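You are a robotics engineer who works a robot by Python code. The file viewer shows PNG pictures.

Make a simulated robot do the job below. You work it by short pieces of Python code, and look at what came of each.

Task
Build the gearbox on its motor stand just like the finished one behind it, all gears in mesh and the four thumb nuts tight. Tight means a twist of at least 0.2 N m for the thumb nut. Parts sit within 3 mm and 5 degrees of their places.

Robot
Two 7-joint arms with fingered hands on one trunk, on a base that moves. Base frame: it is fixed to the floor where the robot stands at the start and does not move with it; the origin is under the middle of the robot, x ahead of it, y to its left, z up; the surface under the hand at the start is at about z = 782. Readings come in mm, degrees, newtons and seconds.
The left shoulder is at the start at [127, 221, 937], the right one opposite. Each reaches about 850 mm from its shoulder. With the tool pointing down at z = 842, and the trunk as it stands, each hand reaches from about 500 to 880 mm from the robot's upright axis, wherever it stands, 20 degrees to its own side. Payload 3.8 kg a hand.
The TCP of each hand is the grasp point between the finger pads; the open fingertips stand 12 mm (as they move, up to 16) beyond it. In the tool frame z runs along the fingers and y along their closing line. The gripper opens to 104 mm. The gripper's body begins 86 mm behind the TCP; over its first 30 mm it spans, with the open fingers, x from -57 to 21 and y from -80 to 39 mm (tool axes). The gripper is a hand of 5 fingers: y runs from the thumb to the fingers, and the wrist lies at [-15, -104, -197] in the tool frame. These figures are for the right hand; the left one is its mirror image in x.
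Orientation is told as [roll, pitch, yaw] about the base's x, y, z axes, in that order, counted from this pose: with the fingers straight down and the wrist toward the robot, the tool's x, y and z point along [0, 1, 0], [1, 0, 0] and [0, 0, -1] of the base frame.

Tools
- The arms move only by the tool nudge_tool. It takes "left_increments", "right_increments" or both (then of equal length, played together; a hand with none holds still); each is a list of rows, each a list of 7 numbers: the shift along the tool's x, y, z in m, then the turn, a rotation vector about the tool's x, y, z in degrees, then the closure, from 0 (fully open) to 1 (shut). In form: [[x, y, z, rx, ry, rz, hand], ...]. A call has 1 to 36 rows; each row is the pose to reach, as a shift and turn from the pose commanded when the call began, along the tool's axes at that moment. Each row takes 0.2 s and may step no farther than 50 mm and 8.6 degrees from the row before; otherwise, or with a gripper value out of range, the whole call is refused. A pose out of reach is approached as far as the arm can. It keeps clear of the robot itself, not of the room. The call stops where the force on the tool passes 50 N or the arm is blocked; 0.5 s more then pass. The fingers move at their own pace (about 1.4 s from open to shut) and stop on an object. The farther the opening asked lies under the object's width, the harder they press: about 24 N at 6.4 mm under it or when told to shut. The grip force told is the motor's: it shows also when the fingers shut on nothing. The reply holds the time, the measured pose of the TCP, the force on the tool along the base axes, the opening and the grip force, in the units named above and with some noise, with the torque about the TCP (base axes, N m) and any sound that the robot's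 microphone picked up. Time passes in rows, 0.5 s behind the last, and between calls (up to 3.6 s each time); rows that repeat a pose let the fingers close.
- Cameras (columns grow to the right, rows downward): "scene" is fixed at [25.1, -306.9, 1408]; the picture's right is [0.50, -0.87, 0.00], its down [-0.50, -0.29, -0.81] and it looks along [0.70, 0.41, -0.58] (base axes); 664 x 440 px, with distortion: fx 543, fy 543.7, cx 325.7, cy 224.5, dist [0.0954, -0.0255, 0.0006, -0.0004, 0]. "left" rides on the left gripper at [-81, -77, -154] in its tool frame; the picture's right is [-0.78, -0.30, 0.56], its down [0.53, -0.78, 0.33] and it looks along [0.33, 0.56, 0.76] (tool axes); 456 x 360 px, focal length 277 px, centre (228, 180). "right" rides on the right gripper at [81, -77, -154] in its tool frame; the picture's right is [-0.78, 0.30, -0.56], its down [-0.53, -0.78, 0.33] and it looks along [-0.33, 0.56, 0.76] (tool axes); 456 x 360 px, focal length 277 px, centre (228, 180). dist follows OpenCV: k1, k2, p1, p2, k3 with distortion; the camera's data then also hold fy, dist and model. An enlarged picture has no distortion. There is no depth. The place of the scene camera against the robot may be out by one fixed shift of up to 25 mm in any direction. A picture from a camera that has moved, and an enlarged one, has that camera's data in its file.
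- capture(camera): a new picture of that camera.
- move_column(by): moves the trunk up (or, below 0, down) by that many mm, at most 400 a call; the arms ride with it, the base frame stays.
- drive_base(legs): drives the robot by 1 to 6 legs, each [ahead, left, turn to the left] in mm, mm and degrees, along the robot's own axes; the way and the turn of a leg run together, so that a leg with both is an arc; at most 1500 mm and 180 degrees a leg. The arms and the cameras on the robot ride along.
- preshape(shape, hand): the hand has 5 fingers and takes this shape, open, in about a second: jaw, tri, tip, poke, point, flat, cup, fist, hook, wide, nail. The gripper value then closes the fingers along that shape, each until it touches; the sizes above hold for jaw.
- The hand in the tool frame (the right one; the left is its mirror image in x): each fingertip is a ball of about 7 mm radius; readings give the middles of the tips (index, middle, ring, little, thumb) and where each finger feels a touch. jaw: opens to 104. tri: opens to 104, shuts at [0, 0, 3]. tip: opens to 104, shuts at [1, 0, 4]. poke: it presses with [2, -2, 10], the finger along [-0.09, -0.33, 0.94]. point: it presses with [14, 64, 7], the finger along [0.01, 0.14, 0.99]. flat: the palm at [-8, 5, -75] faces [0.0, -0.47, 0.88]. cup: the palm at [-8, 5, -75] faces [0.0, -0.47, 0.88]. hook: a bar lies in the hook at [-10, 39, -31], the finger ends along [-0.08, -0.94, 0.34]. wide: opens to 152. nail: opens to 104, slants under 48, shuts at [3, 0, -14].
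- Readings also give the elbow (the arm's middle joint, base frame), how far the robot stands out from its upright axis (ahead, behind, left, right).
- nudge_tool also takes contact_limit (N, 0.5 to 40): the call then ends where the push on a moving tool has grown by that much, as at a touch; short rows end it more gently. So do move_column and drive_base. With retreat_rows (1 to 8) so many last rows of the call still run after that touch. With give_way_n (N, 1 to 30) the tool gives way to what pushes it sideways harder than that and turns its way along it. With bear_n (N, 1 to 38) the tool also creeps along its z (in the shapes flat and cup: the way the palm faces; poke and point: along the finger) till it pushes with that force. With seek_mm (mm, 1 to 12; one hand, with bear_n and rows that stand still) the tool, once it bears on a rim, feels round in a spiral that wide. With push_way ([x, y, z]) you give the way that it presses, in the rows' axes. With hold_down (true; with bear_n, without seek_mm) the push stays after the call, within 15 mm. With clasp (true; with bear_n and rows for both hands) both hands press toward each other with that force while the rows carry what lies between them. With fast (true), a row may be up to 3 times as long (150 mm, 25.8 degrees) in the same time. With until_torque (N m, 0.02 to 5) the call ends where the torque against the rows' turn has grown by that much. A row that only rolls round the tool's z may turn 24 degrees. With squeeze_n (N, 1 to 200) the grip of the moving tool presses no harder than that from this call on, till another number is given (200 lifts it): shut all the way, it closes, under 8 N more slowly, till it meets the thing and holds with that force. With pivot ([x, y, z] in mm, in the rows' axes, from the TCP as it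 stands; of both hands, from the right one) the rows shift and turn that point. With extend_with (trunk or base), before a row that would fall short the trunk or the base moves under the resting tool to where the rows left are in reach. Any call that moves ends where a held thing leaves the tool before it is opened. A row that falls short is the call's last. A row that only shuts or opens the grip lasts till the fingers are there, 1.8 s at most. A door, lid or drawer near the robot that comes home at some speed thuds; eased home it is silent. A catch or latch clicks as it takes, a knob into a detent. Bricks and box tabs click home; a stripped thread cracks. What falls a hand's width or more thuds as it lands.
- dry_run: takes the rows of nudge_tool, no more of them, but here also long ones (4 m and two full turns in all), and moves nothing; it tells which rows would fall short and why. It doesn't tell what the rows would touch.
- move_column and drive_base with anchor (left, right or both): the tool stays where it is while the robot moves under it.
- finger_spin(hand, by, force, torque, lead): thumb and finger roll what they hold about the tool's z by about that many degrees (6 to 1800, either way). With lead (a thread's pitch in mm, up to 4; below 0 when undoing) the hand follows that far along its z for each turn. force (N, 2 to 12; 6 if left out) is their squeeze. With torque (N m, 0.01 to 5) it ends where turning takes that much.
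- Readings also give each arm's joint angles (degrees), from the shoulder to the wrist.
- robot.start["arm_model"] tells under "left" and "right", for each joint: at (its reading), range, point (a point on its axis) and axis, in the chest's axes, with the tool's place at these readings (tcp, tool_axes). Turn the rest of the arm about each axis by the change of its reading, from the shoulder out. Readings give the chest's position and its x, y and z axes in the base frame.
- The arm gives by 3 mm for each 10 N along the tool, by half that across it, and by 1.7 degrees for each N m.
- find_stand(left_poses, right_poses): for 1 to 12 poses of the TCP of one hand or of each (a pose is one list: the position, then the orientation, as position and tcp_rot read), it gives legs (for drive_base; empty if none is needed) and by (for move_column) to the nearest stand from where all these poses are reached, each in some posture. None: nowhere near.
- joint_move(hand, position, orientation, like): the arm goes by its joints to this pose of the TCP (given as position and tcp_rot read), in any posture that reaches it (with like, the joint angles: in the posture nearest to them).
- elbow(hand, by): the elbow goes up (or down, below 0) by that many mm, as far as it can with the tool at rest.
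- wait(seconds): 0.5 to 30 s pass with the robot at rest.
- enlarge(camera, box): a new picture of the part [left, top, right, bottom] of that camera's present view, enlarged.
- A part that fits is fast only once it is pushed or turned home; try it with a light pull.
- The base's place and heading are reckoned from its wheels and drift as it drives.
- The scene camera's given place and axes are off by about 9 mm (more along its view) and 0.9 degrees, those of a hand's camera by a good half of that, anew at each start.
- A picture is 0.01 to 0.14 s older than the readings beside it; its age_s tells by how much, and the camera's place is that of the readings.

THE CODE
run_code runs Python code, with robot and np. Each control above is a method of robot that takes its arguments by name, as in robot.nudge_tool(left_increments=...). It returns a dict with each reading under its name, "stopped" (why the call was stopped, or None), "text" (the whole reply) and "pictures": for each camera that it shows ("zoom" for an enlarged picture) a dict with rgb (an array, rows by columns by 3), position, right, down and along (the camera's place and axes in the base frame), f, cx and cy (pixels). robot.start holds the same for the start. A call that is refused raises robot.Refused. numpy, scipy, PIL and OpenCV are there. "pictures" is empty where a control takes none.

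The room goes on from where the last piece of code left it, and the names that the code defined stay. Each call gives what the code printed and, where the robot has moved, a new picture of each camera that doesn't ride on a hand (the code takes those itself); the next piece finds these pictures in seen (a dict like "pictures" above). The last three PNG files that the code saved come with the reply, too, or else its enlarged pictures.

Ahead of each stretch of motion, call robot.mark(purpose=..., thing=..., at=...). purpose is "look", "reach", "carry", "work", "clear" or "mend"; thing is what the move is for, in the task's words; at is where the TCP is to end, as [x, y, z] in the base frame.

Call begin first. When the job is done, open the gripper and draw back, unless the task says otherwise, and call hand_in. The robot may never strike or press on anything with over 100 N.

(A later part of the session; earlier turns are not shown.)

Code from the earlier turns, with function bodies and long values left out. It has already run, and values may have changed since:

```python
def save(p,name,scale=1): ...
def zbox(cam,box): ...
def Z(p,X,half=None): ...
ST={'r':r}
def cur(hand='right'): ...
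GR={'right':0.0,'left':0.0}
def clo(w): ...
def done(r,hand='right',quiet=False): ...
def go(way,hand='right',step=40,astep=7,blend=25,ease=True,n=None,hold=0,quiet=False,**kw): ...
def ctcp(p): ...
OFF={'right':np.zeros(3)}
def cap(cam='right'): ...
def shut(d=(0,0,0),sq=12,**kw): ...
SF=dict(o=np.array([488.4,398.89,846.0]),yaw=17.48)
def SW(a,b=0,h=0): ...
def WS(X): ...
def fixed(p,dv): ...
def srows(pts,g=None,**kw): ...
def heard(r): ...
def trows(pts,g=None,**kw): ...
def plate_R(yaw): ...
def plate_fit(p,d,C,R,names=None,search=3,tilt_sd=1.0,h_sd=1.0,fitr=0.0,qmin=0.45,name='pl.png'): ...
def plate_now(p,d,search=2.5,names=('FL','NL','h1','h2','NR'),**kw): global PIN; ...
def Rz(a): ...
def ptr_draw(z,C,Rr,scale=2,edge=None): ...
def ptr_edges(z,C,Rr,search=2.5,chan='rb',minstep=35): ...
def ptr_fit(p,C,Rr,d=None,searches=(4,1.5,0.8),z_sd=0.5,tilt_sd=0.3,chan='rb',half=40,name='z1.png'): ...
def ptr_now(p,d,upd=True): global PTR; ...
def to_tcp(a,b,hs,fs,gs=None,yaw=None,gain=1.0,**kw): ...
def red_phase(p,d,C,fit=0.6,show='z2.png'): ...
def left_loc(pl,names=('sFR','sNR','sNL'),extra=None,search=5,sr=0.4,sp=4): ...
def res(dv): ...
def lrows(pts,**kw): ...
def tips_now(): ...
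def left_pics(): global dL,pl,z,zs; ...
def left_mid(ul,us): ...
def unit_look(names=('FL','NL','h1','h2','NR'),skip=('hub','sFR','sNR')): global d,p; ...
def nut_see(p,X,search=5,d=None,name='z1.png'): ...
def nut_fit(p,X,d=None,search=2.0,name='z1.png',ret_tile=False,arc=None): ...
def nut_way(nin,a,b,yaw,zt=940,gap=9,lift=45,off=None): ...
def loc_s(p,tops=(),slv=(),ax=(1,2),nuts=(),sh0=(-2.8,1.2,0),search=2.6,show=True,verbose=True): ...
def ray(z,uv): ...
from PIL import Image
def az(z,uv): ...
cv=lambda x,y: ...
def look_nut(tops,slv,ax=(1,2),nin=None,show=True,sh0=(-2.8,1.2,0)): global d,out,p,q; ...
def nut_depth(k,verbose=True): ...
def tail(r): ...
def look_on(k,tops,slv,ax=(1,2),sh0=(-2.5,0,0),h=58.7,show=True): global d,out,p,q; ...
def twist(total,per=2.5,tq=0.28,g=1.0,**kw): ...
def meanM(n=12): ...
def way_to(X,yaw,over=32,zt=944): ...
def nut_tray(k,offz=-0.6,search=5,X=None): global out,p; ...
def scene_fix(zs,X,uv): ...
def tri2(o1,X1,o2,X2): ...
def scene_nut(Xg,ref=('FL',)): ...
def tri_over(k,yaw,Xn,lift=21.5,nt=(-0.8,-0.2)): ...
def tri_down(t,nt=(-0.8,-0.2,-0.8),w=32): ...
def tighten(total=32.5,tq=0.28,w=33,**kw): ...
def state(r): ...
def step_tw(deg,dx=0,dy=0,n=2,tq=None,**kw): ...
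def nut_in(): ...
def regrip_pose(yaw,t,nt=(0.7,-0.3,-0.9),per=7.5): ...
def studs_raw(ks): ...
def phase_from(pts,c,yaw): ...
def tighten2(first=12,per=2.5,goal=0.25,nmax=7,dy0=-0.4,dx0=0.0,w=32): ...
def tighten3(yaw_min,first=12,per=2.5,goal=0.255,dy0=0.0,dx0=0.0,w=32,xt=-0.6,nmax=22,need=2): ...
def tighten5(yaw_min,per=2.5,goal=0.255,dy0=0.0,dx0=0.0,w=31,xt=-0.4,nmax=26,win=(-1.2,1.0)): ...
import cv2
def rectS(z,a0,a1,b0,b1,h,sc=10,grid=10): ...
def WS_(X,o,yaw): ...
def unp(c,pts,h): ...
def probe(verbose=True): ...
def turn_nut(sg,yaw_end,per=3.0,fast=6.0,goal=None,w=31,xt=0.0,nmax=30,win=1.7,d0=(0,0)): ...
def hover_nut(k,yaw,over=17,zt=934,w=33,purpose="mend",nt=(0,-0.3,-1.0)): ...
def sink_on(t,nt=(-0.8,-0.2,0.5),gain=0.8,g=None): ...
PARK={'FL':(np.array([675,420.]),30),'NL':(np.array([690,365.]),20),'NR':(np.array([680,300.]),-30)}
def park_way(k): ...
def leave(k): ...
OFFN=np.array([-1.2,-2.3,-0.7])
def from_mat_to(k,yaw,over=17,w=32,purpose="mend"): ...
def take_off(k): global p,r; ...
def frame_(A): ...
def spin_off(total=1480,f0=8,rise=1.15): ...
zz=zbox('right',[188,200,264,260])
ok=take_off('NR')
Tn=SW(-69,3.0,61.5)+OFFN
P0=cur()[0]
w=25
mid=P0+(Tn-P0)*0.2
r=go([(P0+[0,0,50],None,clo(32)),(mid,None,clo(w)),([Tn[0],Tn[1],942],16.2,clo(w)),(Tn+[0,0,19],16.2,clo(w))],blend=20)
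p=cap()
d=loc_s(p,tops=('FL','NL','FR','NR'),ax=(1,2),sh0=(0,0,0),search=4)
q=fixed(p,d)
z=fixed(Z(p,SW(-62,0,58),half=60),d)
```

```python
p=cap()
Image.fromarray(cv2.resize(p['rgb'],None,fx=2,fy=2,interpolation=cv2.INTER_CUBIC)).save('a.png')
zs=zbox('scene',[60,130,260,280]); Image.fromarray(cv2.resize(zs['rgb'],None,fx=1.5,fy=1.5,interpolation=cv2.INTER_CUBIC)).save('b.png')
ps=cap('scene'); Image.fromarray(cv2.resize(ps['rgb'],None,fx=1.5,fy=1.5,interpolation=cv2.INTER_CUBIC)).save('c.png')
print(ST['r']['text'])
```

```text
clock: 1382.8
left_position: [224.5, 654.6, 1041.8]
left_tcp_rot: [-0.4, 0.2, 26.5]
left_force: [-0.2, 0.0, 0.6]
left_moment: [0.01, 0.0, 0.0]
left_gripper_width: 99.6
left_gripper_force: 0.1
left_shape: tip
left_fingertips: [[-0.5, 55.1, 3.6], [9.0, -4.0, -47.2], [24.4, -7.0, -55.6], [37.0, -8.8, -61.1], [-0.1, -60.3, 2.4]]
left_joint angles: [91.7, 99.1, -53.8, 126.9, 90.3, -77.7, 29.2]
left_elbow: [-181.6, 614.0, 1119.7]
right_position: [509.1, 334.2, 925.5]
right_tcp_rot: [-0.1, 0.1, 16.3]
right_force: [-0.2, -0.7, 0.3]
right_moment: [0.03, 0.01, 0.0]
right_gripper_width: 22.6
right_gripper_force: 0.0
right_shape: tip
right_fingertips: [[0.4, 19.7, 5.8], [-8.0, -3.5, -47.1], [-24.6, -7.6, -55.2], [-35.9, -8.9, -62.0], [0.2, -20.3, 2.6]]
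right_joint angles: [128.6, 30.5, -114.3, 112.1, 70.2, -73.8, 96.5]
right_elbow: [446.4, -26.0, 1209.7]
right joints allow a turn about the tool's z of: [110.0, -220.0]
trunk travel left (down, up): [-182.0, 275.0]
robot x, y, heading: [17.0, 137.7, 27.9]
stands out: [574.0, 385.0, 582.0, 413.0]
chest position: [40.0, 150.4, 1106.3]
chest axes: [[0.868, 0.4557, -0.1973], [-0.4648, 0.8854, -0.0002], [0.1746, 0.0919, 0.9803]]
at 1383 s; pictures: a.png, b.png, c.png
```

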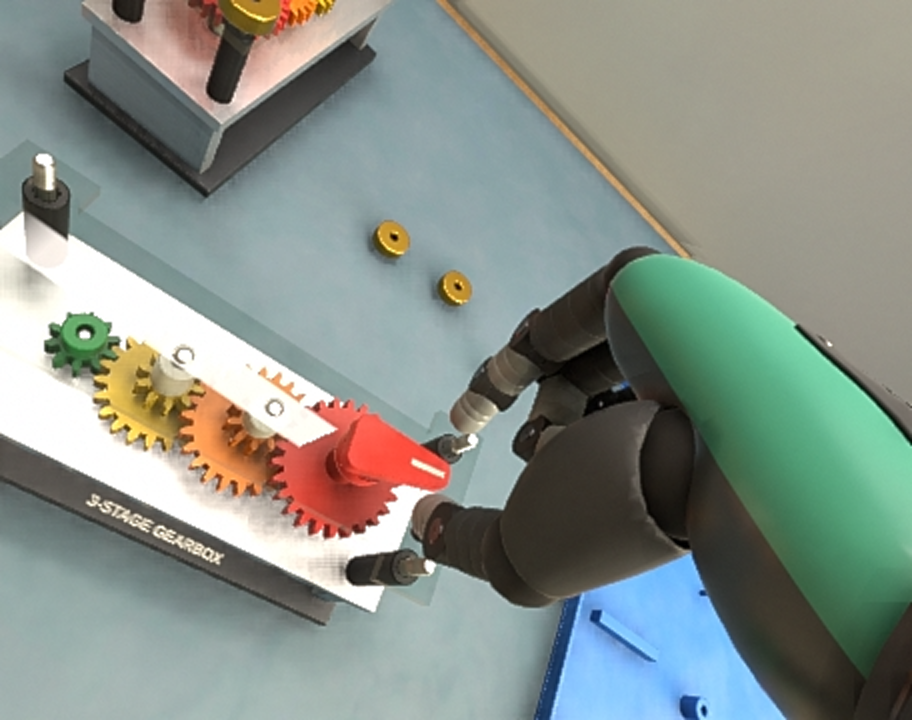

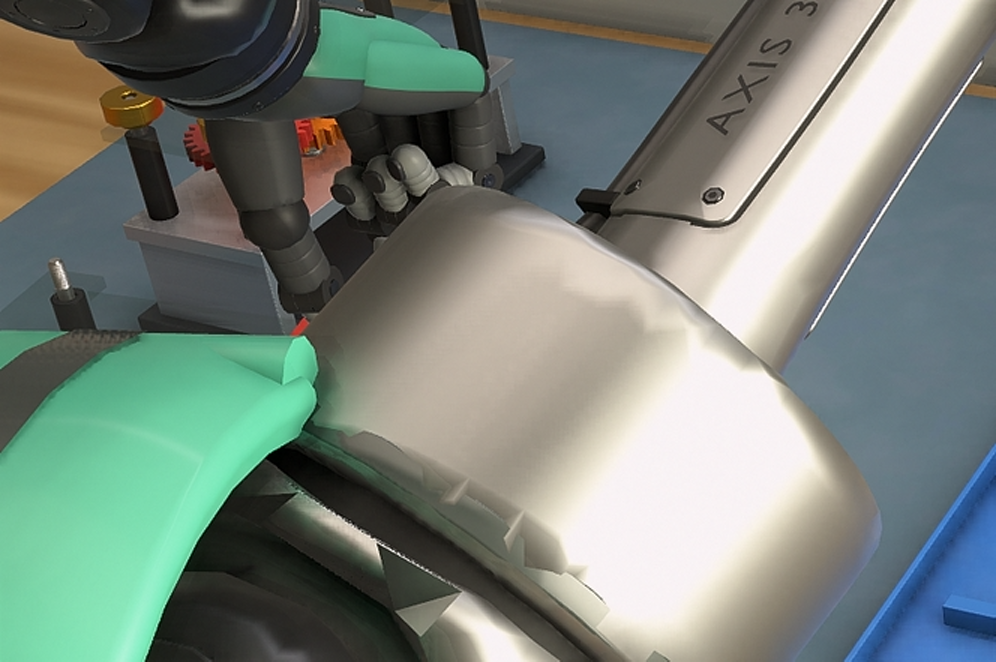

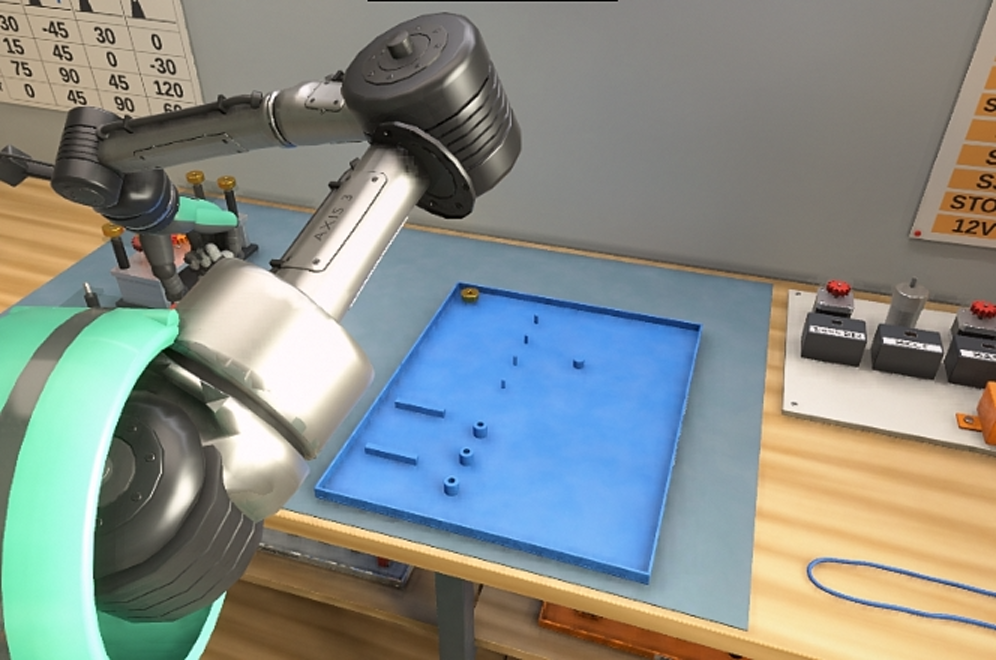

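```python
p=cap(); d=loc_s(p,tops=('FL','FR','NR'),slv=(),ax=(1,2),sh0=(0,0,0),search=4)
print('TCP',WS(ctcp(fixed(p,d))[0]))
z=fixed(Z(p,SW(-62,0,61.4),half=34),d)
Image.fromarray(rectS(z,-90,-35,-20,20,61.4,sc=14,grid=5)).save('z1.png')
robot.mark(purpose='mend',thing='pointer',at=[float(x) for x in cur()[0]+[0,0,-18]])
r=to_tcp(-69.3,0.5,[76,70,65,62.5],[0.4,0.8,1],contact_limit=2.5); heard(r); state(r)
p=cap(); d=loc_s(p,tops=('FL','FR','NR'),slv=(),ax=(1,2),sh0=(0,0,0),search=4)
print('TCP',WS(ctcp(fixed(p,d))[0]))
z=fixed(Z(p,SW(-62,0,61.4),half=40),d)
Image.fromarray(rectS(z,-90,-35,-25,25,61.4,sc=14,grid=5)).save('z2.png')
```

```text
locate [ 0.06  0.01  0.02  0.58 -0.77  1.42] {'topFL': 0.02, 'topFR': 0.1, 'topNR': 0.1, 'ax1': 0.03, 'ax2': 0.24}
TCP [-69.74   2.55  80.4 ]
fix [-2.09 -0.15  0.  ] [0. 0. 0.]
t 1383.9 P [506.0, 334.7, 909.0] rot [-0.1, 0.2, 16.3] F [-0.3, 0.4, 0.8] M [-0.03, -0.01, 0.01] w 22.6 g 0.1 stop None ["right joints allow a turn about the tool's z of: [110.0, -230.0]"] {"right joints allow a turn about the tool's z of": [110.0, -230.0]}
[]
   yaw 16.3 Mz 0.01 F_tool [ 0.47 -0.18 -0.8 ] g 0.1 tips [[0.4, 19.7, 5.8], [-8.0, -3.5, -47.1], [0.2, -20.3, 2.6]] touch None
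locate [ 0.02  0.02  0.04  1.38 -0.61  0.57] {'topFL': 0.01, 'topFR': 0.02, 'ax1': 0.1, 'ax2': 0.23}
TCP [-68.37   0.25  63.58]
at 1384 s; pictures: scene, z1.png, loc.png, z2.png
```

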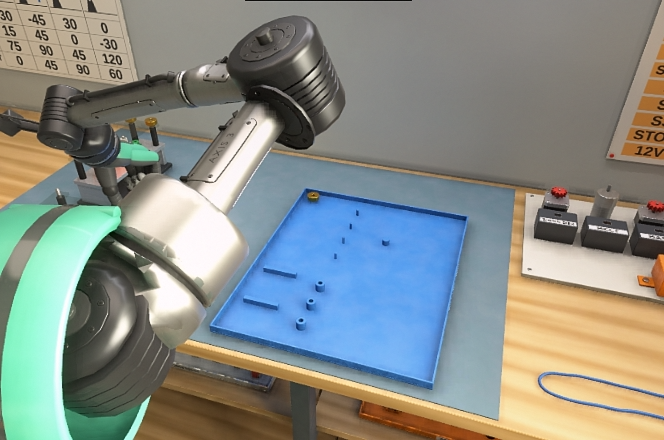

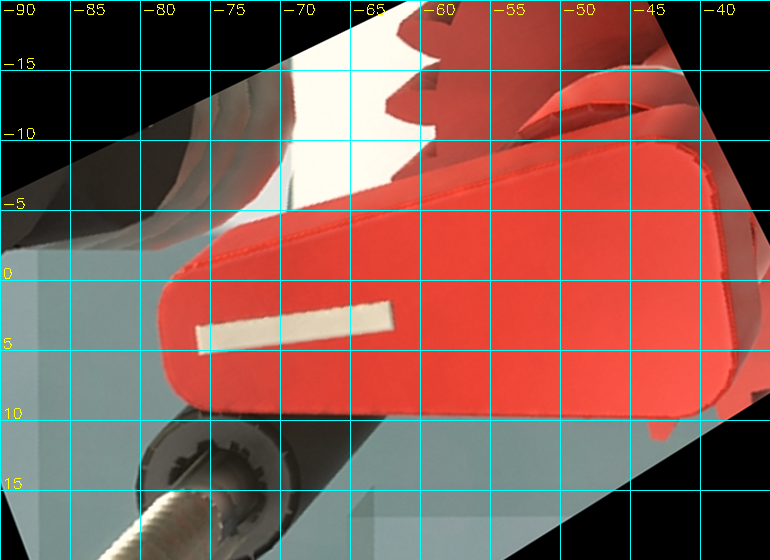

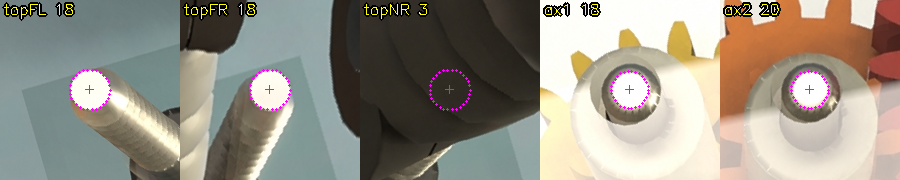

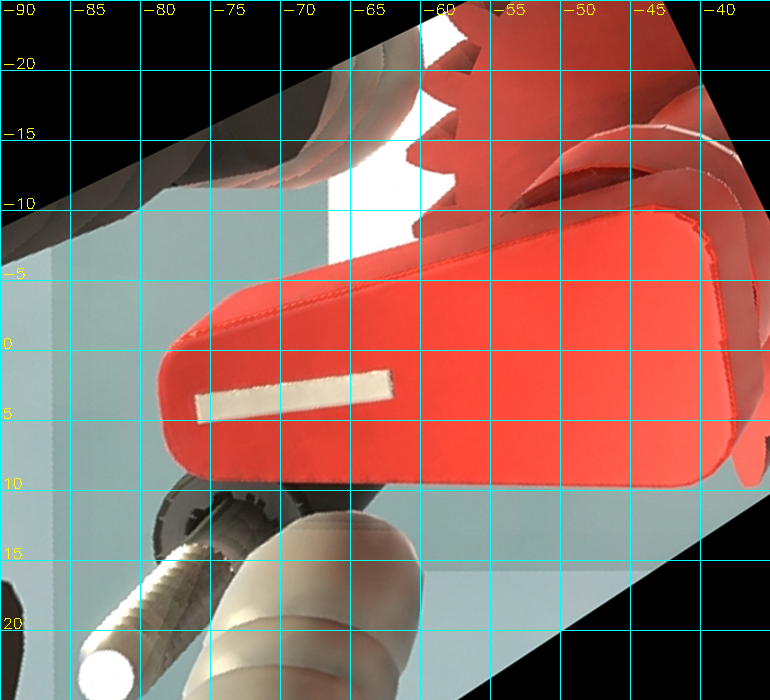

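```python
def ptr_look():
    global p,d
    p=cap(); d=loc_s(p,tops=('FL','FR'),slv=(),ax=(1,2),sh0=(0,0,0),search=4)
    print('TCP',WS(ctcp(fixed(p,d))[0]))
    z=fixed(Z(p,SW(-62,0,61.4),half=40),d)
    R_=rectS(z,-90,-35,-25,25,61.4,sc=14,grid=0)
    m=(R_[...,1]>170)&(R_[...,0]>190); m[:,:int(10*14)]=0; m[:,int(32*14):]=0; m[:int(20*14)]=0; m[int(31*14):]=0
    n,lab,st,ce=cv2.connectedComponentsWithStats(m.astype(np.uint8)); 
    if n>1:
        i=1+st[1:,4].argmax(); yy,xx=np.nonzero(lab==i); A=np.c_[xx/14-90,yy/14-25]; c=A.mean(0); u=np.linalg.svd(A-c,full_matrices=False)[2][0]; u=u*np.sign(-u[0])
        print('stripe centre',c,'angle to +b %.2f'%np.degrees(np.arctan2(u[1],-u[0])),'b at axle %.2f'%(c[1]+u[1]/u[0]*(-49.12-c[0])),'area',len(A)/196)
    Image.fromarray(rectS(z,-90,-35,-25,25,61.4,sc=14,grid=5)).save('z2.png')
ptr_look()
r=srows([(-0.5,-1.5,-0.7),(-0.7,-2.8,-1),(-0.7,-3.6,-1),(-0.7,-4.3,-1),(-0.7,-5,-1),(-0.7,-5.5,-1),(-0.7,-6,-1)],contact_limit=2.0); heard(r); state(r)
ptr_look()
```

```text
locate [ 0.02  0.02  0.04  1.38 -0.61  0.57] {'topFL': 0.01, 'topFR': 0.02, 'ax1': 0.1, 'ax2': 0.23}
TCP [-68.37   0.25  63.58]
stripe centre [-68.99   3.28] angle to +b 7.42 b at axle 0.69 area 27.857142857142858
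t 1385.5 P [501.3, 332.1, 907.1] rot [-0.1, 0.1, 16.2] F [-0.2, 0.2, -0.5] M [-0.01, -0.02, 0.0] w 22.6 g 0.0 stop None ["right joints allow a turn about the tool's z of: [120.0, -230.0]"] {"right joints allow a turn about the tool's z of": [120.0, -230.0]}
[]
   yaw 16.2 Mz 0.00 F_tool [ 0.25 -0.14  0.5 ] g 0.0 tips [[0.4, 19.7, 5.8], [-8.0, -3.5, -47.1], [0.2, -20.3, 2.6]] touch None
locate [-0.01  0.01  0.13  1.09 -0.61  0.69] {'topFL': 0.01, 'topFR': 0.03, 'ax1': 0.1, 'ax2': 0.21}
TCP [-70.12  -4.    61.45]
stripe centre [-69.21   2.51] angle to +b 6.82 b at axle 0.11 area 26.698979591836736
at 1385 s; pictures: scene, loc.png, z2.png
```

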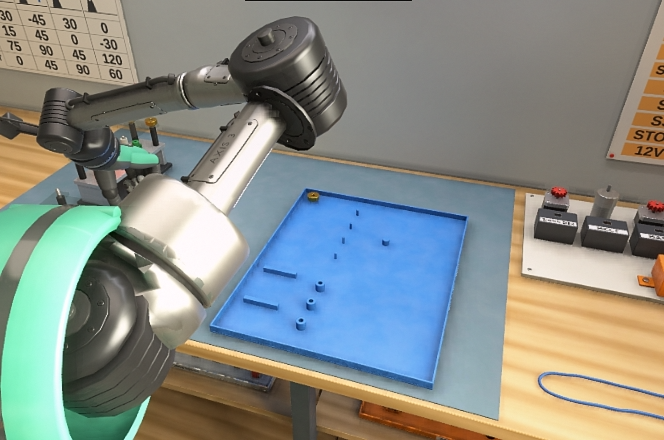

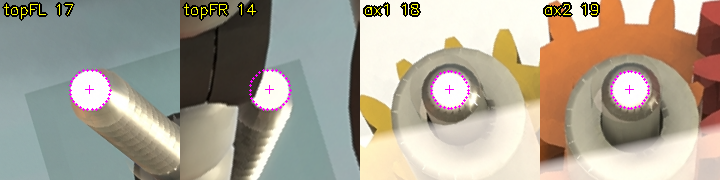

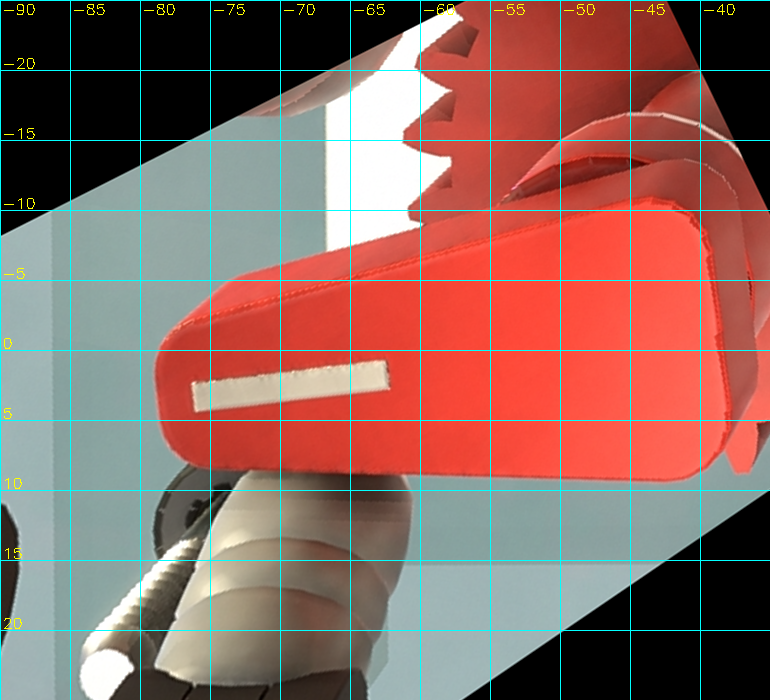

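```python
r=srows([(0,-0.4*i,0) for i in range(1,8)],contact_limit=2.5); heard(r); state(r)
ptr_look()
```

```text
t 1387.2 P [499.3, 330.9, 907.3] rot [0.0, 0.2, 16.3] F [0.2, -0.1, 0.6] M [0.0, 0.03, -0.03] w 22.6 g 0.0 stop None ["right joints allow a turn about the tool's z of: [120.0, -230.0]"] {"right joints allow a turn about the tool's z of": [120.0, -230.0]}
[]
   yaw 16.3 Mz -0.03 F_tool [-0.15  0.16 -0.6 ] g 0.0 tips [[0.4, 19.7, 5.8], [-8.0, -3.5, -47.1], [0.2, -20.3, 2.6]] touch None
locate [ 0.05  0.02 -0.03  0.08 -1.73  0.85] {'topFL': 0.01, 'ax1': 0.16, 'ax2': 0.1}
TCP [-69.74  -7.84  61.72]
stripe centre [-68.9   -0.73] angle to +b 1.29 b at axle -1.18 area 26.770408163265305
at 1387 s; pictures: scene, loc.png, z2.png
```

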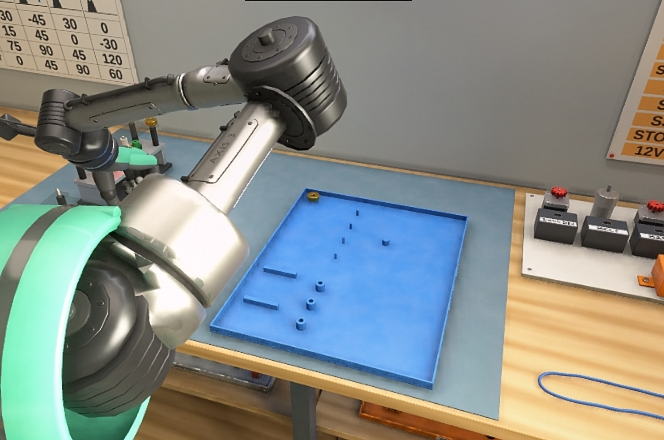

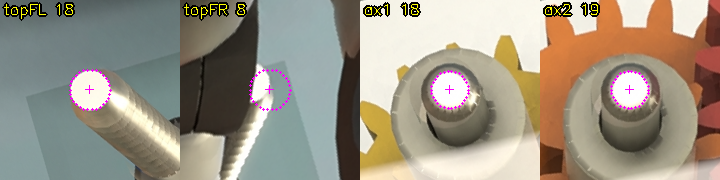

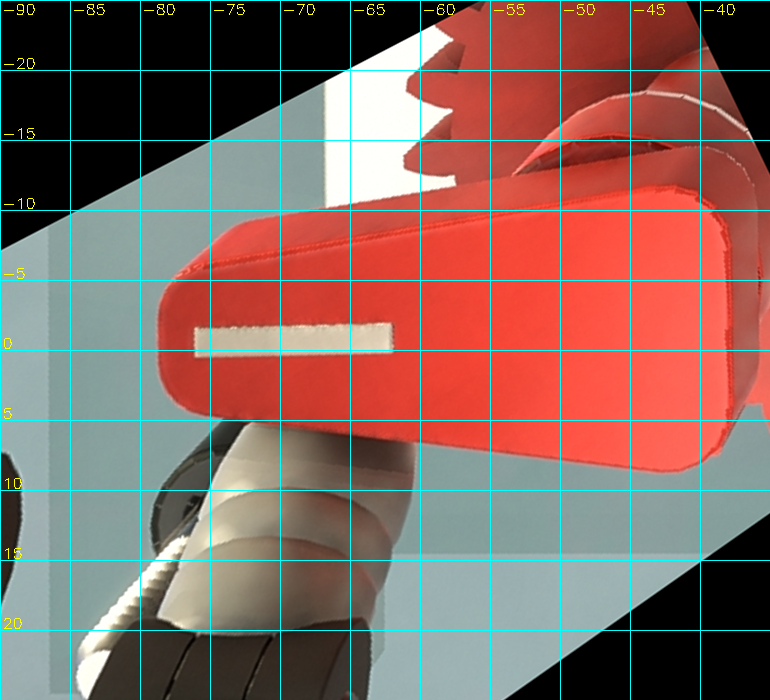

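```python
r=srows([(0,-0.3,0),(0,-0.5,0),(0,-0.5,0),(0,2,0),(0,5,2),(0,7,12),(2,8,26),(4,8,30)]); heard(r); state(r)
ptr_look()
d=loc_s(p,tops=('FL','FR','NR'),slv=(),ax=(1,2),sh0=(0,0,0),search=4)
Cq,Rq=plate_fit(p,d,SW(0,0,45.3),plate_R(SF['yaw']),names=('FL','NL','h1','h2','NR'),search=1.5)
print(WS(Cq))
ph,c=red_phase(p,d,SW(-49.12,0,27.2),fit=1.2,show='z1.png')
```

```text
t 1389.4 P [505.5, 336.9, 936.9] rot [0.0, 0.2, 16.3] F [0.6, 0.2, 0.7] M [0.01, -0.01, -0.01] w 22.6 g 0.1 stop None ["right joints allow a turn about the tool's z of: [110.0, -220.0]"] {"right joints allow a turn about the tool's z of": [110.0, -220.0]}
[]
   yaw 16.3 Mz -0.01 F_tool [ 0.02  0.63 -0.7 ] g 0.1 tips [[0.4, 19.7, 5.8], [-8.0, -3.5, -47.1], [0.2, -20.3, 2.6]] touch None
locate [-0.02  0.    0.09  0.76 -0.13 -0.5 ] {'topFL': 0.01, 'topFR': 0.02, 'ax1': 0.07, 'ax2': 0.17}
TCP [-65.37   0.11  92.26]
stripe centre [-69.33  -0.28] angle to +b 0.11 b at axle -0.32 area 28.229591836734695
locate [-0.    0.08  0.13  0.43 -0.02 -0.58] {'topFL': 0.0, 'topFR': 0.05, 'topNR': 0.07, 'ax1': 0.08, 'ax2': 0.24}
plate moved [-0.28  0.32  0.12 -0.04 -0.62  0.03] {'FL': 0.01, 'h1': 0.04, 'h2': 0.11, 'NR': 0.03} yaw 16.23 slope along a -0.21 b 0.58
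[ 0.38 -0.18 45.42]
26 n 97 centre [-49.56  -0.07  27.2 ] phase 13.58 half widths {np.float64(-1.0): np.float64(1.51), np.float64(-0.5): np.float64(1.42), np.float64(0.0): np.float64(1.33), np.float64(0.5): np.float64(1.14), np.float64(1.0): np.float64(0.97)} mad 0.045
at 1389 s; pictures: scene, loc.png, pl.png, z1.png
```

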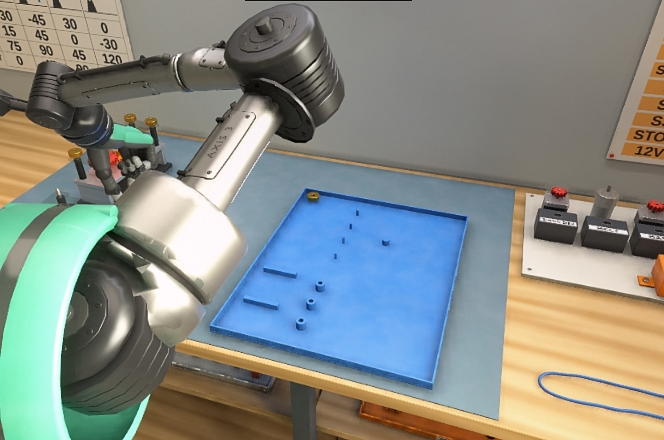

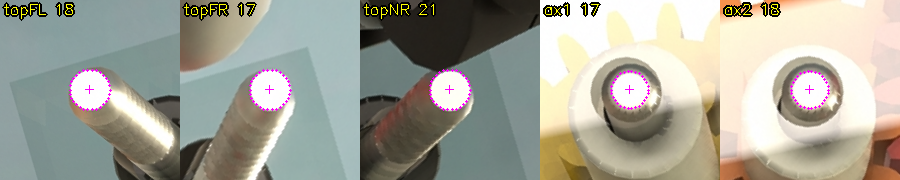

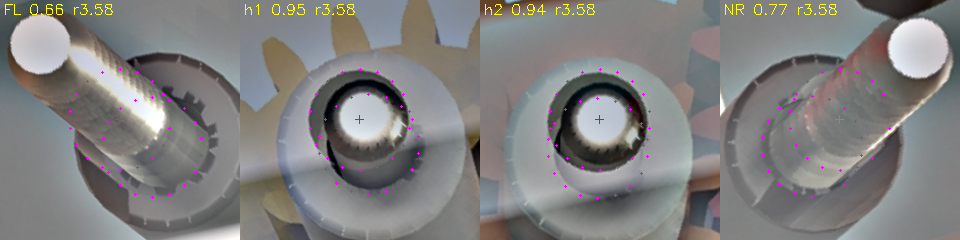

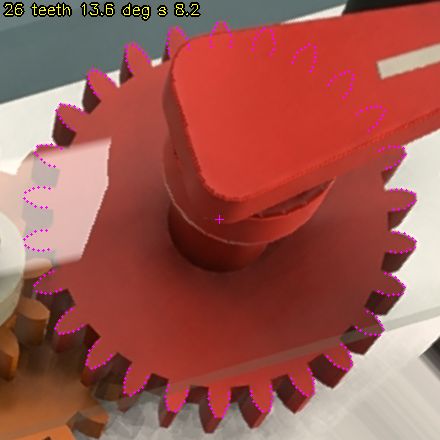

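```python
PH_RED=ph; C_RED=c.copy()
tgt=SW(-14.5,0,44.3)+OFF['right']; print(tgt,OFF['right'])
robot.mark(purpose='mend',thing='cover plate with red gear',at=[float(x) for x in tgt])
r=done(robot.preshape(shape='tri',hand='right')); GR['right']=0.0
r=go([(SW(-22,0,88)+OFF['right'],SF['yaw'],clo(64)),(SW(-14.5,0,76)+OFF['right'],SF['yaw'],clo(62)),(SW(-14.5,0,58)+OFF['right'],SF['yaw'],clo(62))],step=22,blend=12)
p=cap(); d=loc_s(p,tops=('FL','NL','NR'),slv=(),ax=(1,2),sh0=(0,0,0),search=4)
print('TCP',WS(ctcp(fixed(p,d))[0])); state(r)
Image.fromarray(cv2.resize(p['rgb'],None,fx=2,fy=2,interpolation=cv2.INTER_CUBIC)).save('a.png')
```

```text
[491.33 385.68 888.96] [-1.12 -3.55 -0.98]
t 1390.3 P [505.6, 336.9, 937.2] rot [0.0, 0.2, 16.3] F [-0.6, -0.2, 0.2] M [0.0, -0.01, -0.02] w 95.6 g 0.0 stop None [] {}
t 1392.2 P [490.4, 386.1, 903.1] rot [-0.1, -0.3, 16.3] F [0.9, 0.7, -0.2] M [0.04, 0.0, 0.01] w 63.4 g 0.2 stop None ["right joints allow a turn about the tool's z of: [120.0, -180.0]"] {"right joints allow a turn about the tool's z of": [120.0, -180.0]}
locate [-0.02  0.    0.07  0.11 -0.8  -0.07] {'topFL': 0.03, 'topNL': 0.06, 'topNR': 0.03, 'ax1': 0.43, 'ax2': 0.45}
TCP [-14.85   0.54  58.51]
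   yaw 16.3 Mz 0.01 F_tool [0.42 1.06 0.2 ] g 0.2 tips [[9.2, 39.9, 3.7], [-8.4, 37.9, 3.9], [-0.4, -38.8, 2.5]] touch None
at 1392 s; pictures: scene, loc.png, a.png
```

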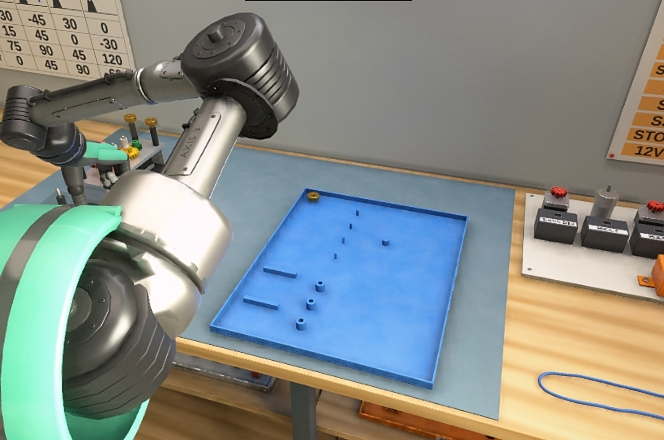

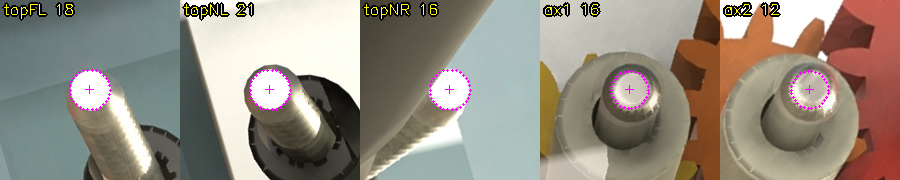

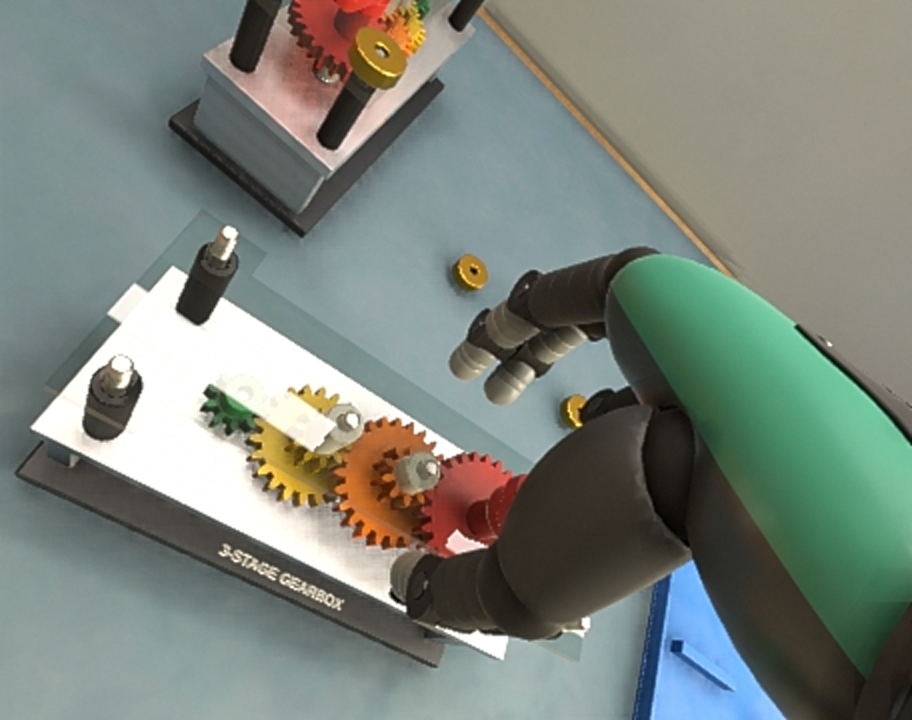

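```python
r=to_tcp(-14.5,0.0,[53,48,45.2,44.5],[0.5,1],gs=[clo(61),clo(60)],contact_limit=3); heard(r)
p=cap(); d=loc_s(p,tops=('FL','NL','NR'),slv=(),ax=(1,2),sh0=(0,0,0),search=4)
print('TCP',WS(ctcp(fixed(p,d))[0])); state(r)
Image.fromarray(cv2.resize(p['rgb'],None,fx=2,fy=2,interpolation=cv2.INTER_CUBIC)).save('a.png')
```

```text
fix [-0.61  0.19  0.  ] [0. 0. 0.]
t 1393.3 P [490.0, 385.6, 888.1] rot [-0.1, -0.3, 16.3] F [0.1, 0.3, 0.2] M [0.0, -0.02, 0.0] w 60.2 g 0.1 stop None ["right joints allow a turn about the tool's z of: [120.0, -190.0]"] {"right joints allow a turn about the tool's z of": [120.0, -190.0]}
[]
locate [-0.1   0.02  0.16  0.15 -1.77  1.08] {'topFL': 0.04, 'topNL': 0.07, 'topNR': 0.01, 'ax1': 0.4, 'ax2': 5.49}
TCP [-14.66  -0.59  43.78]
   yaw 16.3 Mz 0.00 F_tool [ 0.26  0.18 -0.2 ] g 0.1 tips [[8.7, 36.3, 3.9], [-7.8, 37.0, 4.7], [0.0, -38.3, 2.7]] touch None
at 1393 s; pictures: scene, loc.png, a.png
```

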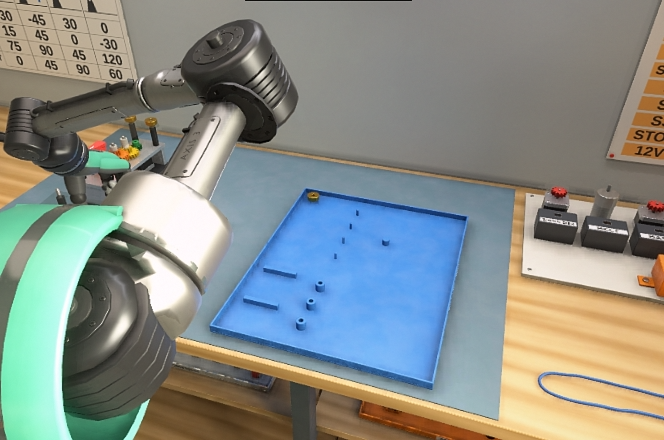

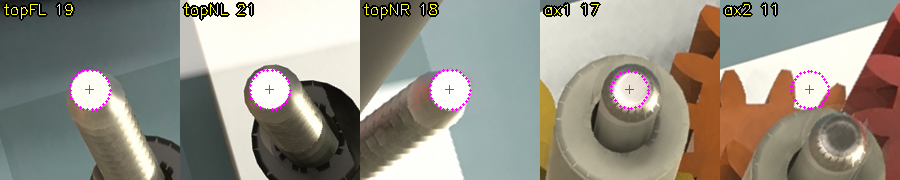

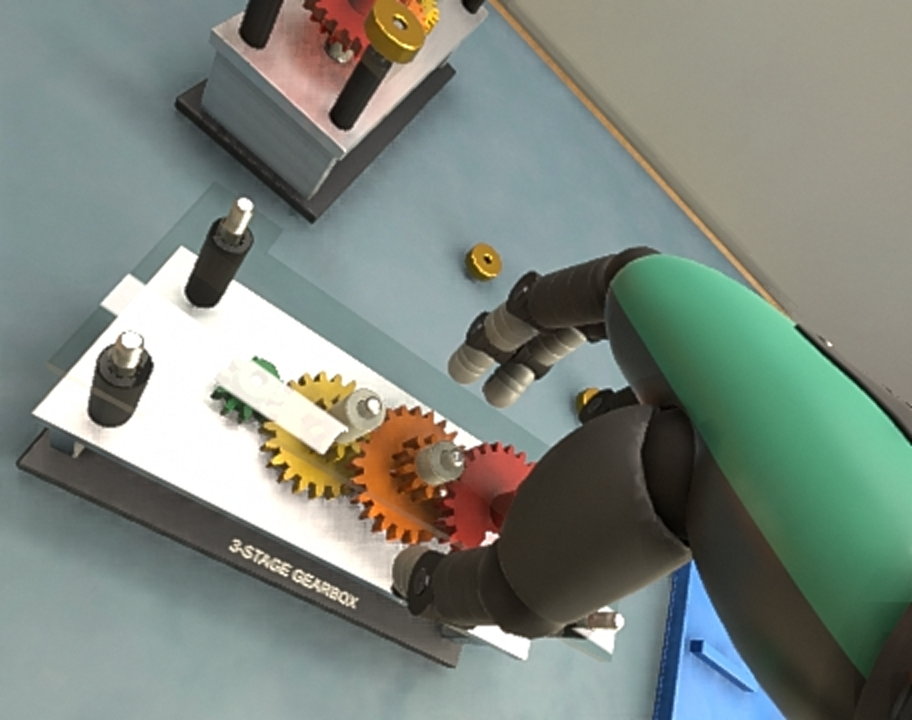

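```python
r=srows([(0,0.9,0.7)],g=clo(52)); 
p=cap(); d=loc_s(p,tops=('FL','NL','NR'),slv=(),ax=(1,),sh0=(0,0,0),search=4)
print('TCP',WS(ctcp(fixed(p,d))[0])); state(r)
```

```text
t 1394.0 P [491.5, 386.0, 889.0] rot [-0.1, -0.3, 16.3] F [0.3, -0.6, 0.1] M [0.01, -0.02, 0.02] w 54.4 g 3.3 stop None ["right joints allow a turn about the tool's z of: [120.0, -190.0]"] {"right joints allow a turn about the tool's z of": [120.0, -190.0]}
locate [-0.06  0.06  0.03  1.17 -1.75  1.37] {'topFL': 0.05, 'topNL': 0.07, 'topNR': 0.0, 'ax1': 0.39}
TCP [-14.21   0.55  44.5 ]
   yaw 16.3 Mz 0.02 F_tool [-0.66  0.12 -0.1 ] g 3.3 tips [[9.0, 34.0, 3.7], [-9.7, 33.9, 3.7], [0.2, -34.0, 3.2]] touch None
at 1394 s; pictures: scene, loc.png
```

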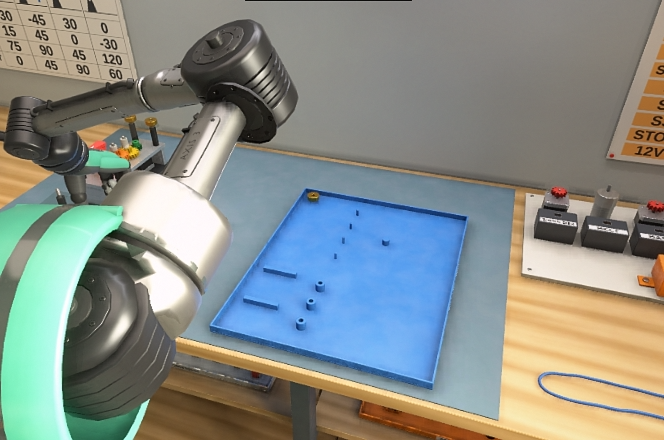

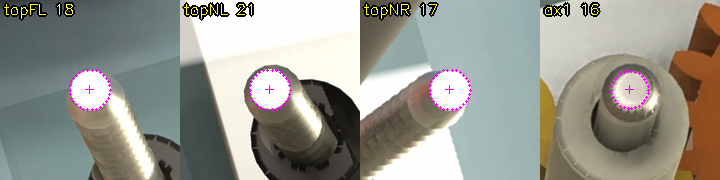

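```python
r=shut(d=(0,0.5,0),sq=7); heard(r); state(r)
p=cap(); d=loc_s(p,tops=('FL','NL','NR'),slv=(),ax=(1,),sh0=(0,0,0),search=4)
print('TCP',WS(ctcp(fixed(p,d))[0]))
Cq,Rq=plate_fit(p,d,SW(0,0,45.3),plate_R(SF['yaw']),names=('FL','NL','h1','h2','NR'),search=1.5)
T,Rt=ctcp(fixed(p,d)); PIN=(Rt.T@(Cq-T),Rt.T@Rq); print(WS(Cq),PIN)
```

```text
t 1395.3 P [491.5, 386.0, 888.8] rot [-0.1, -0.3, 16.3] F [0.2, 0.9, 0.4] M [0.0, 0.0, -0.02] w 45.2 g 7.2 stop None ["right joints allow a turn about the tool's z of: [120.0, -190.0]"] {'right_touch': [[8.6, 24.9, 4.3], [-9.1, 24.8, 4.7], None, None, [-0.1, -24.9, 3.5]], "right joints allow a turn about the tool's z of": [120.0, -190.0]}
[]
   yaw 16.3 Mz -0.02 F_tool [ 0.81  0.45 -0.4 ] g 7.2 tips [[8.7, 30.3, 3.8], [-9.0, 30.6, 3.8], [-0.5, -31.2, 3.2]] touch [[8.6, 24.9, 4.3], [-9.1, 24.8, 4.7], None, None, [-0.1, -24.9, 3.5]]
locate [-0.07  0.05  0.03  1.23 -1.7   1.36] {'topFL': 0.06, 'topNL': 0.07, 'topNR': 0.01, 'ax1': 0.41}
TCP [-14.27   0.55  44.35]
plate moved [-0.3   0.41  0.   -0.21  0.78 -0.01] {'FL': 0.0, 'NL': 2.08, 'h1': 0.05, 'h2': 0.05, 'NR': 0.01} yaw 16.19 slope along a 0.02 b -0.81
[ 0.48 -0.18 45.3 ] (array([14.75, -0.59, -0.97]), array([[ 1.  , -0.01, -0.  ],
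       [ 0.01,  1.  ,  0.02],
       [-0.  ,  0.02, -1.  ]]))
at 1395 s; pictures: scene, loc.png, pl.png
```

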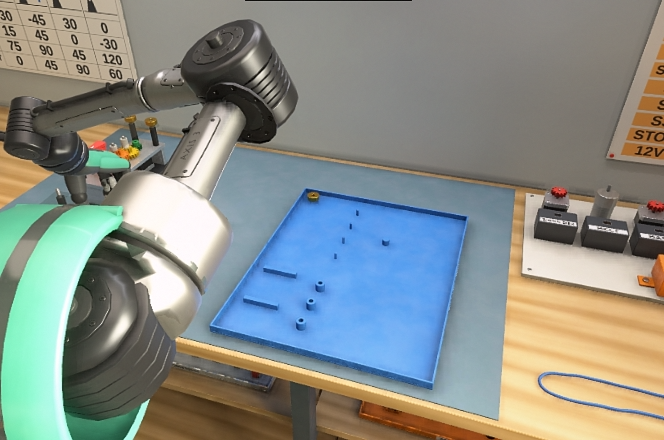

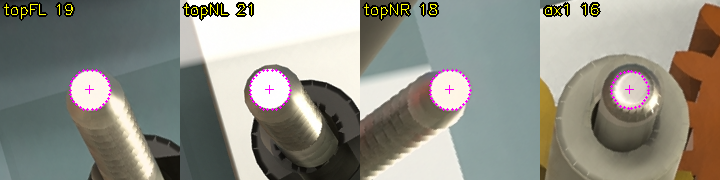

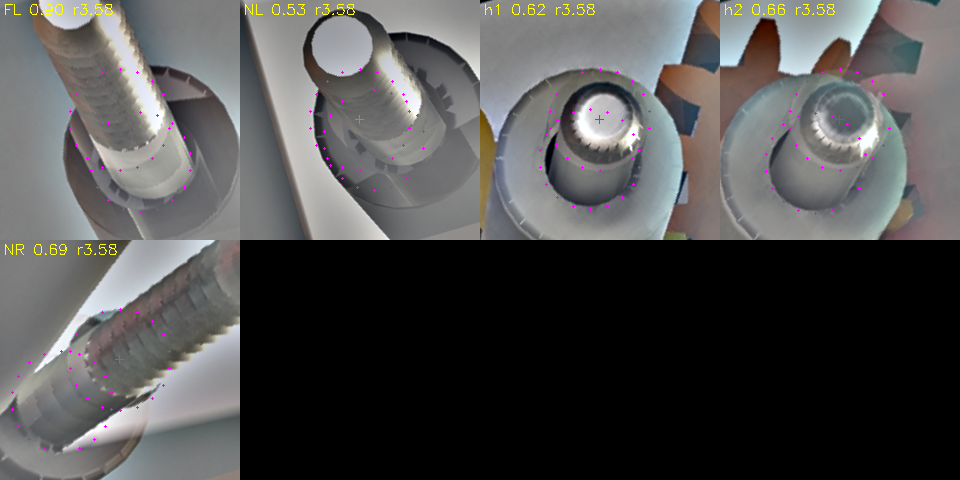

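```python
robot.mark(purpose='mend',thing='cover plate with red gear',at=[491.5,386.0,938.0])
r=srows([(-0.2,0,1.5),(-0.3,0,3),(-0.4,0,5),(-0.4,0,7),(-0.4,0,9)],contact_limit=4); heard(r); state(r)
p=cap(); d=loc_s(p,tops=('FL','NL','NR'),slv=(),ax=(1,),sh0=(0,0,0),search=4)
print('TCP',WS(ctcp(fixed(p,d))[0]))
Cq,Rq,T,Rt=plate_now(p,d,search=1.5); print(WS(Cq))
Image.fromarray(cv2.resize(p['rgb'],None,fx=2,fy=2,interpolation=cv2.INTER_CUBIC)).save('a.png')
```

```text
t 1396.7 P [492.9, 385.8, 899.0] rot [-0.1, -0.3, 16.3] F [-0.1, 0.7, -0.7] M [0.02, 0.0, 0.01] w 45.0 g 7.3 stop None ["right joints allow a turn about the tool's z of: [120.0, -180.0]"] {'right_touch': [[9.5, 23.9, 3.7], [-9.0, 24.1, 3.5], None, None, [-0.3, -25.6, 2.7]], "right joints allow a turn about the tool's z of": [120.0, -180.0]}
[]
   yaw 16.3 Mz 0.01 F_tool [0.7 0.1 0.7] g 7.3 tips [[8.4, 29.3, 4.1], [-9.0, 30.6, 3.8], [-0.5, -31.2, 3.2]] touch [[9.5, 23.9, 3.7], [-9.0, 24.1, 3.5], None, None, [-0.3, -25.6, 2.7]]
locate [-0.06  0.03 -0.03 -0.14 -1.5  -0.2 ] {'topFL': 0.06, 'topNL': 0.06, 'topNR': 0.01, 'ax1': 0.33}
TCP [-14.89   1.14  53.26]
plate moved [-0.16 -0.04  0.23  0.55 -2.44  0.29] {'FL': 0.09, 'NL': 0.06, 'h1': 0.08, 'h2': 0.33, 'NR': 0.04} yaw 16.48 slope along a -0.20 b 1.67
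in tool [14.75 -0.76 -1.2 ] turn [-1.57 -0.07  0.26]
[-0.14  0.23 54.43]
at 1397 s; pictures: scene, loc.png, pl.png, a.png
```

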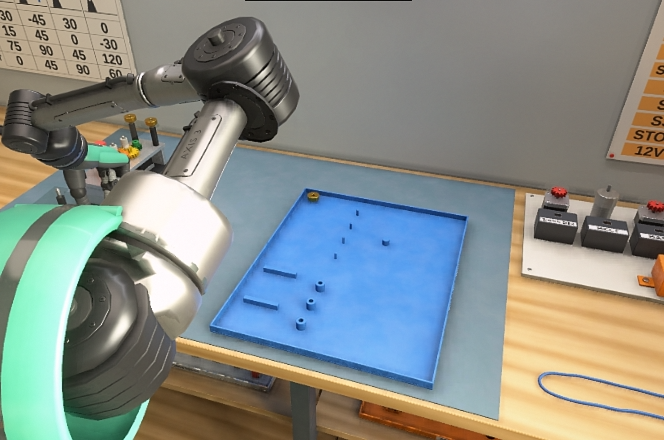

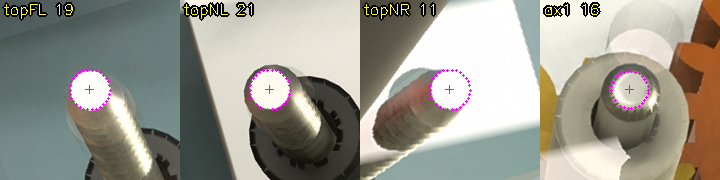

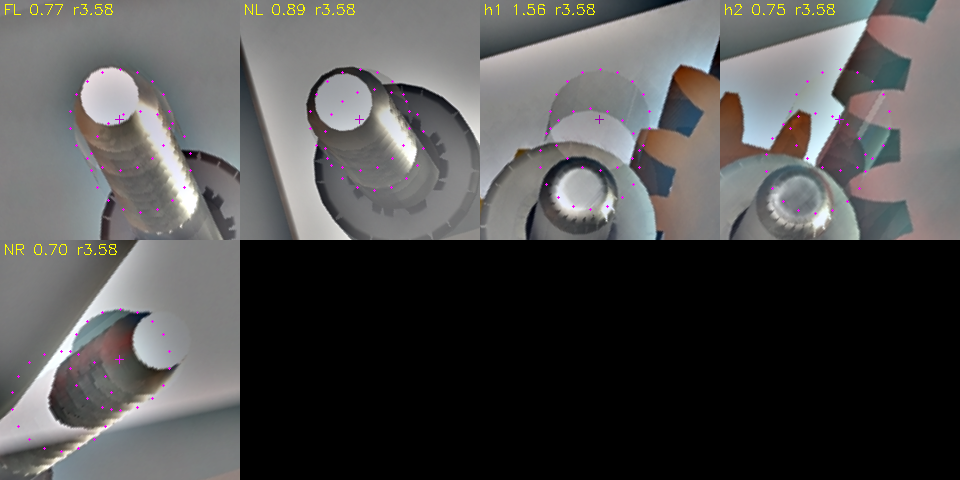

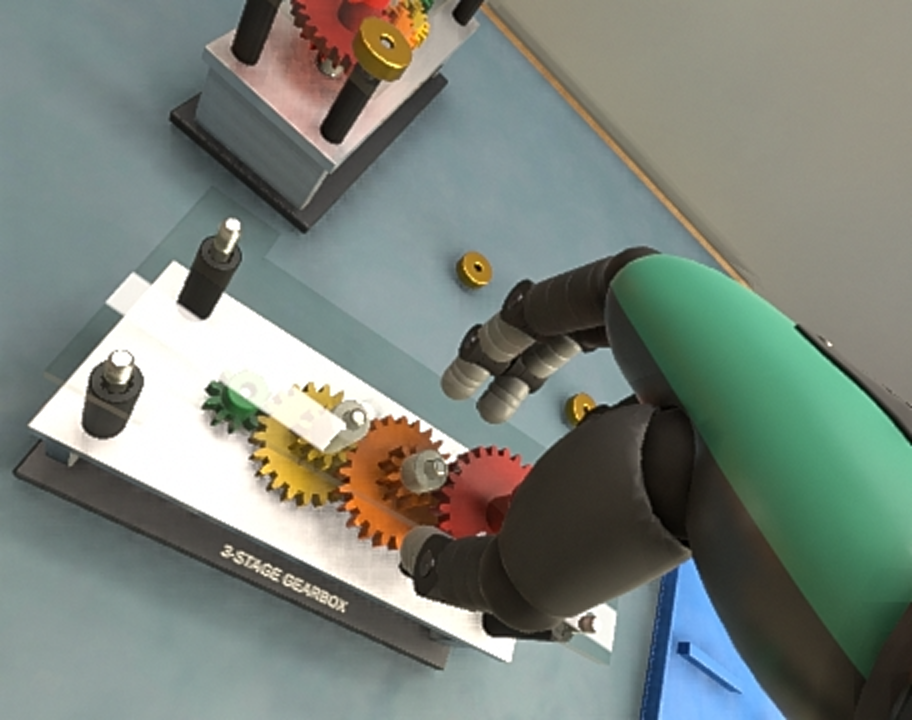

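```python
r=srows([(0,-0.1,3),(0,-0.2,6),(0,-0.3,10),(0,-0.4,15),(0,-0.5,21),(0,-0.5,27),(0,-0.5,33),(0,-0.5,37),(0,-0.5,39)],contact_limit=4); heard(r); state(r)
p=cap(); d=loc_s(p,tops=('FL','NL','NR'),slv=(),ax=(1,2),sh0=(0,0,0),search=4)
print('TCP',WS(ctcp(fixed(p,d))[0]))
Cq,Rq,T,Rt=plate_now(p,d,search=1.5); print(WS(Cq))
Image.fromarray(cv2.resize(p['rgb'],None,fx=2,fy=2,interpolation=cv2.INTER_CUBIC)).save('a.png')
```

```text
t 1398.9 P [492.2, 386.1, 937.3] rot [-0.1, -0.3, 16.3] F [-0.3, 0.9, -0.5] M [-0.02, -0.03, 0.02] w 45.3 g 6.7 stop None ["right joints allow a turn about the tool's z of: [120.0, -180.0]"] {'right_touch': [[8.8, 23.3, 4.3], [-8.6, 24.0, 4.0], None, None, [0.1, -26.0, 2.6]], "right joints allow a turn about the tool's z of": [120.0, -180.0]}
[]
   yaw 16.3 Mz 0.02 F_tool [ 0.95 -0.04  0.5 ] g 6.7 tips [[9.4, 30.2, 4.1], [-9.0, 30.6, 3.8], [-0.5, -31.2, 3.2]] touch [[8.8, 23.3, 4.3], [-8.6, 24.0, 4.0], None, None, [0.1, -26.0, 2.6]]
locate [-0.02  0.    0.   -0.31 -1.39  0.31] {'topFL': 0.05, 'topNL': 0.05, 'ax1': 0.13, 'ax2': 0.19}
TCP [-15.09   0.89  92.64]
plate moved [ 0.32  0.44 -0.48 -0.8   1.01 -0.71] {'FL': 0.04, 'NL': 0.05, 'h1': 0.0, 'h2': 0.04, 'NR': 0.02} yaw 15.80 slope along a -0.67 b 0.49
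in tool [15.09 -0.33 -0.72] turn [-0.37 -0.55  0.96]
[-0.01  0.41 93.33]
at 1399 s; pictures: scene, loc.png, pl.png, a.png
```

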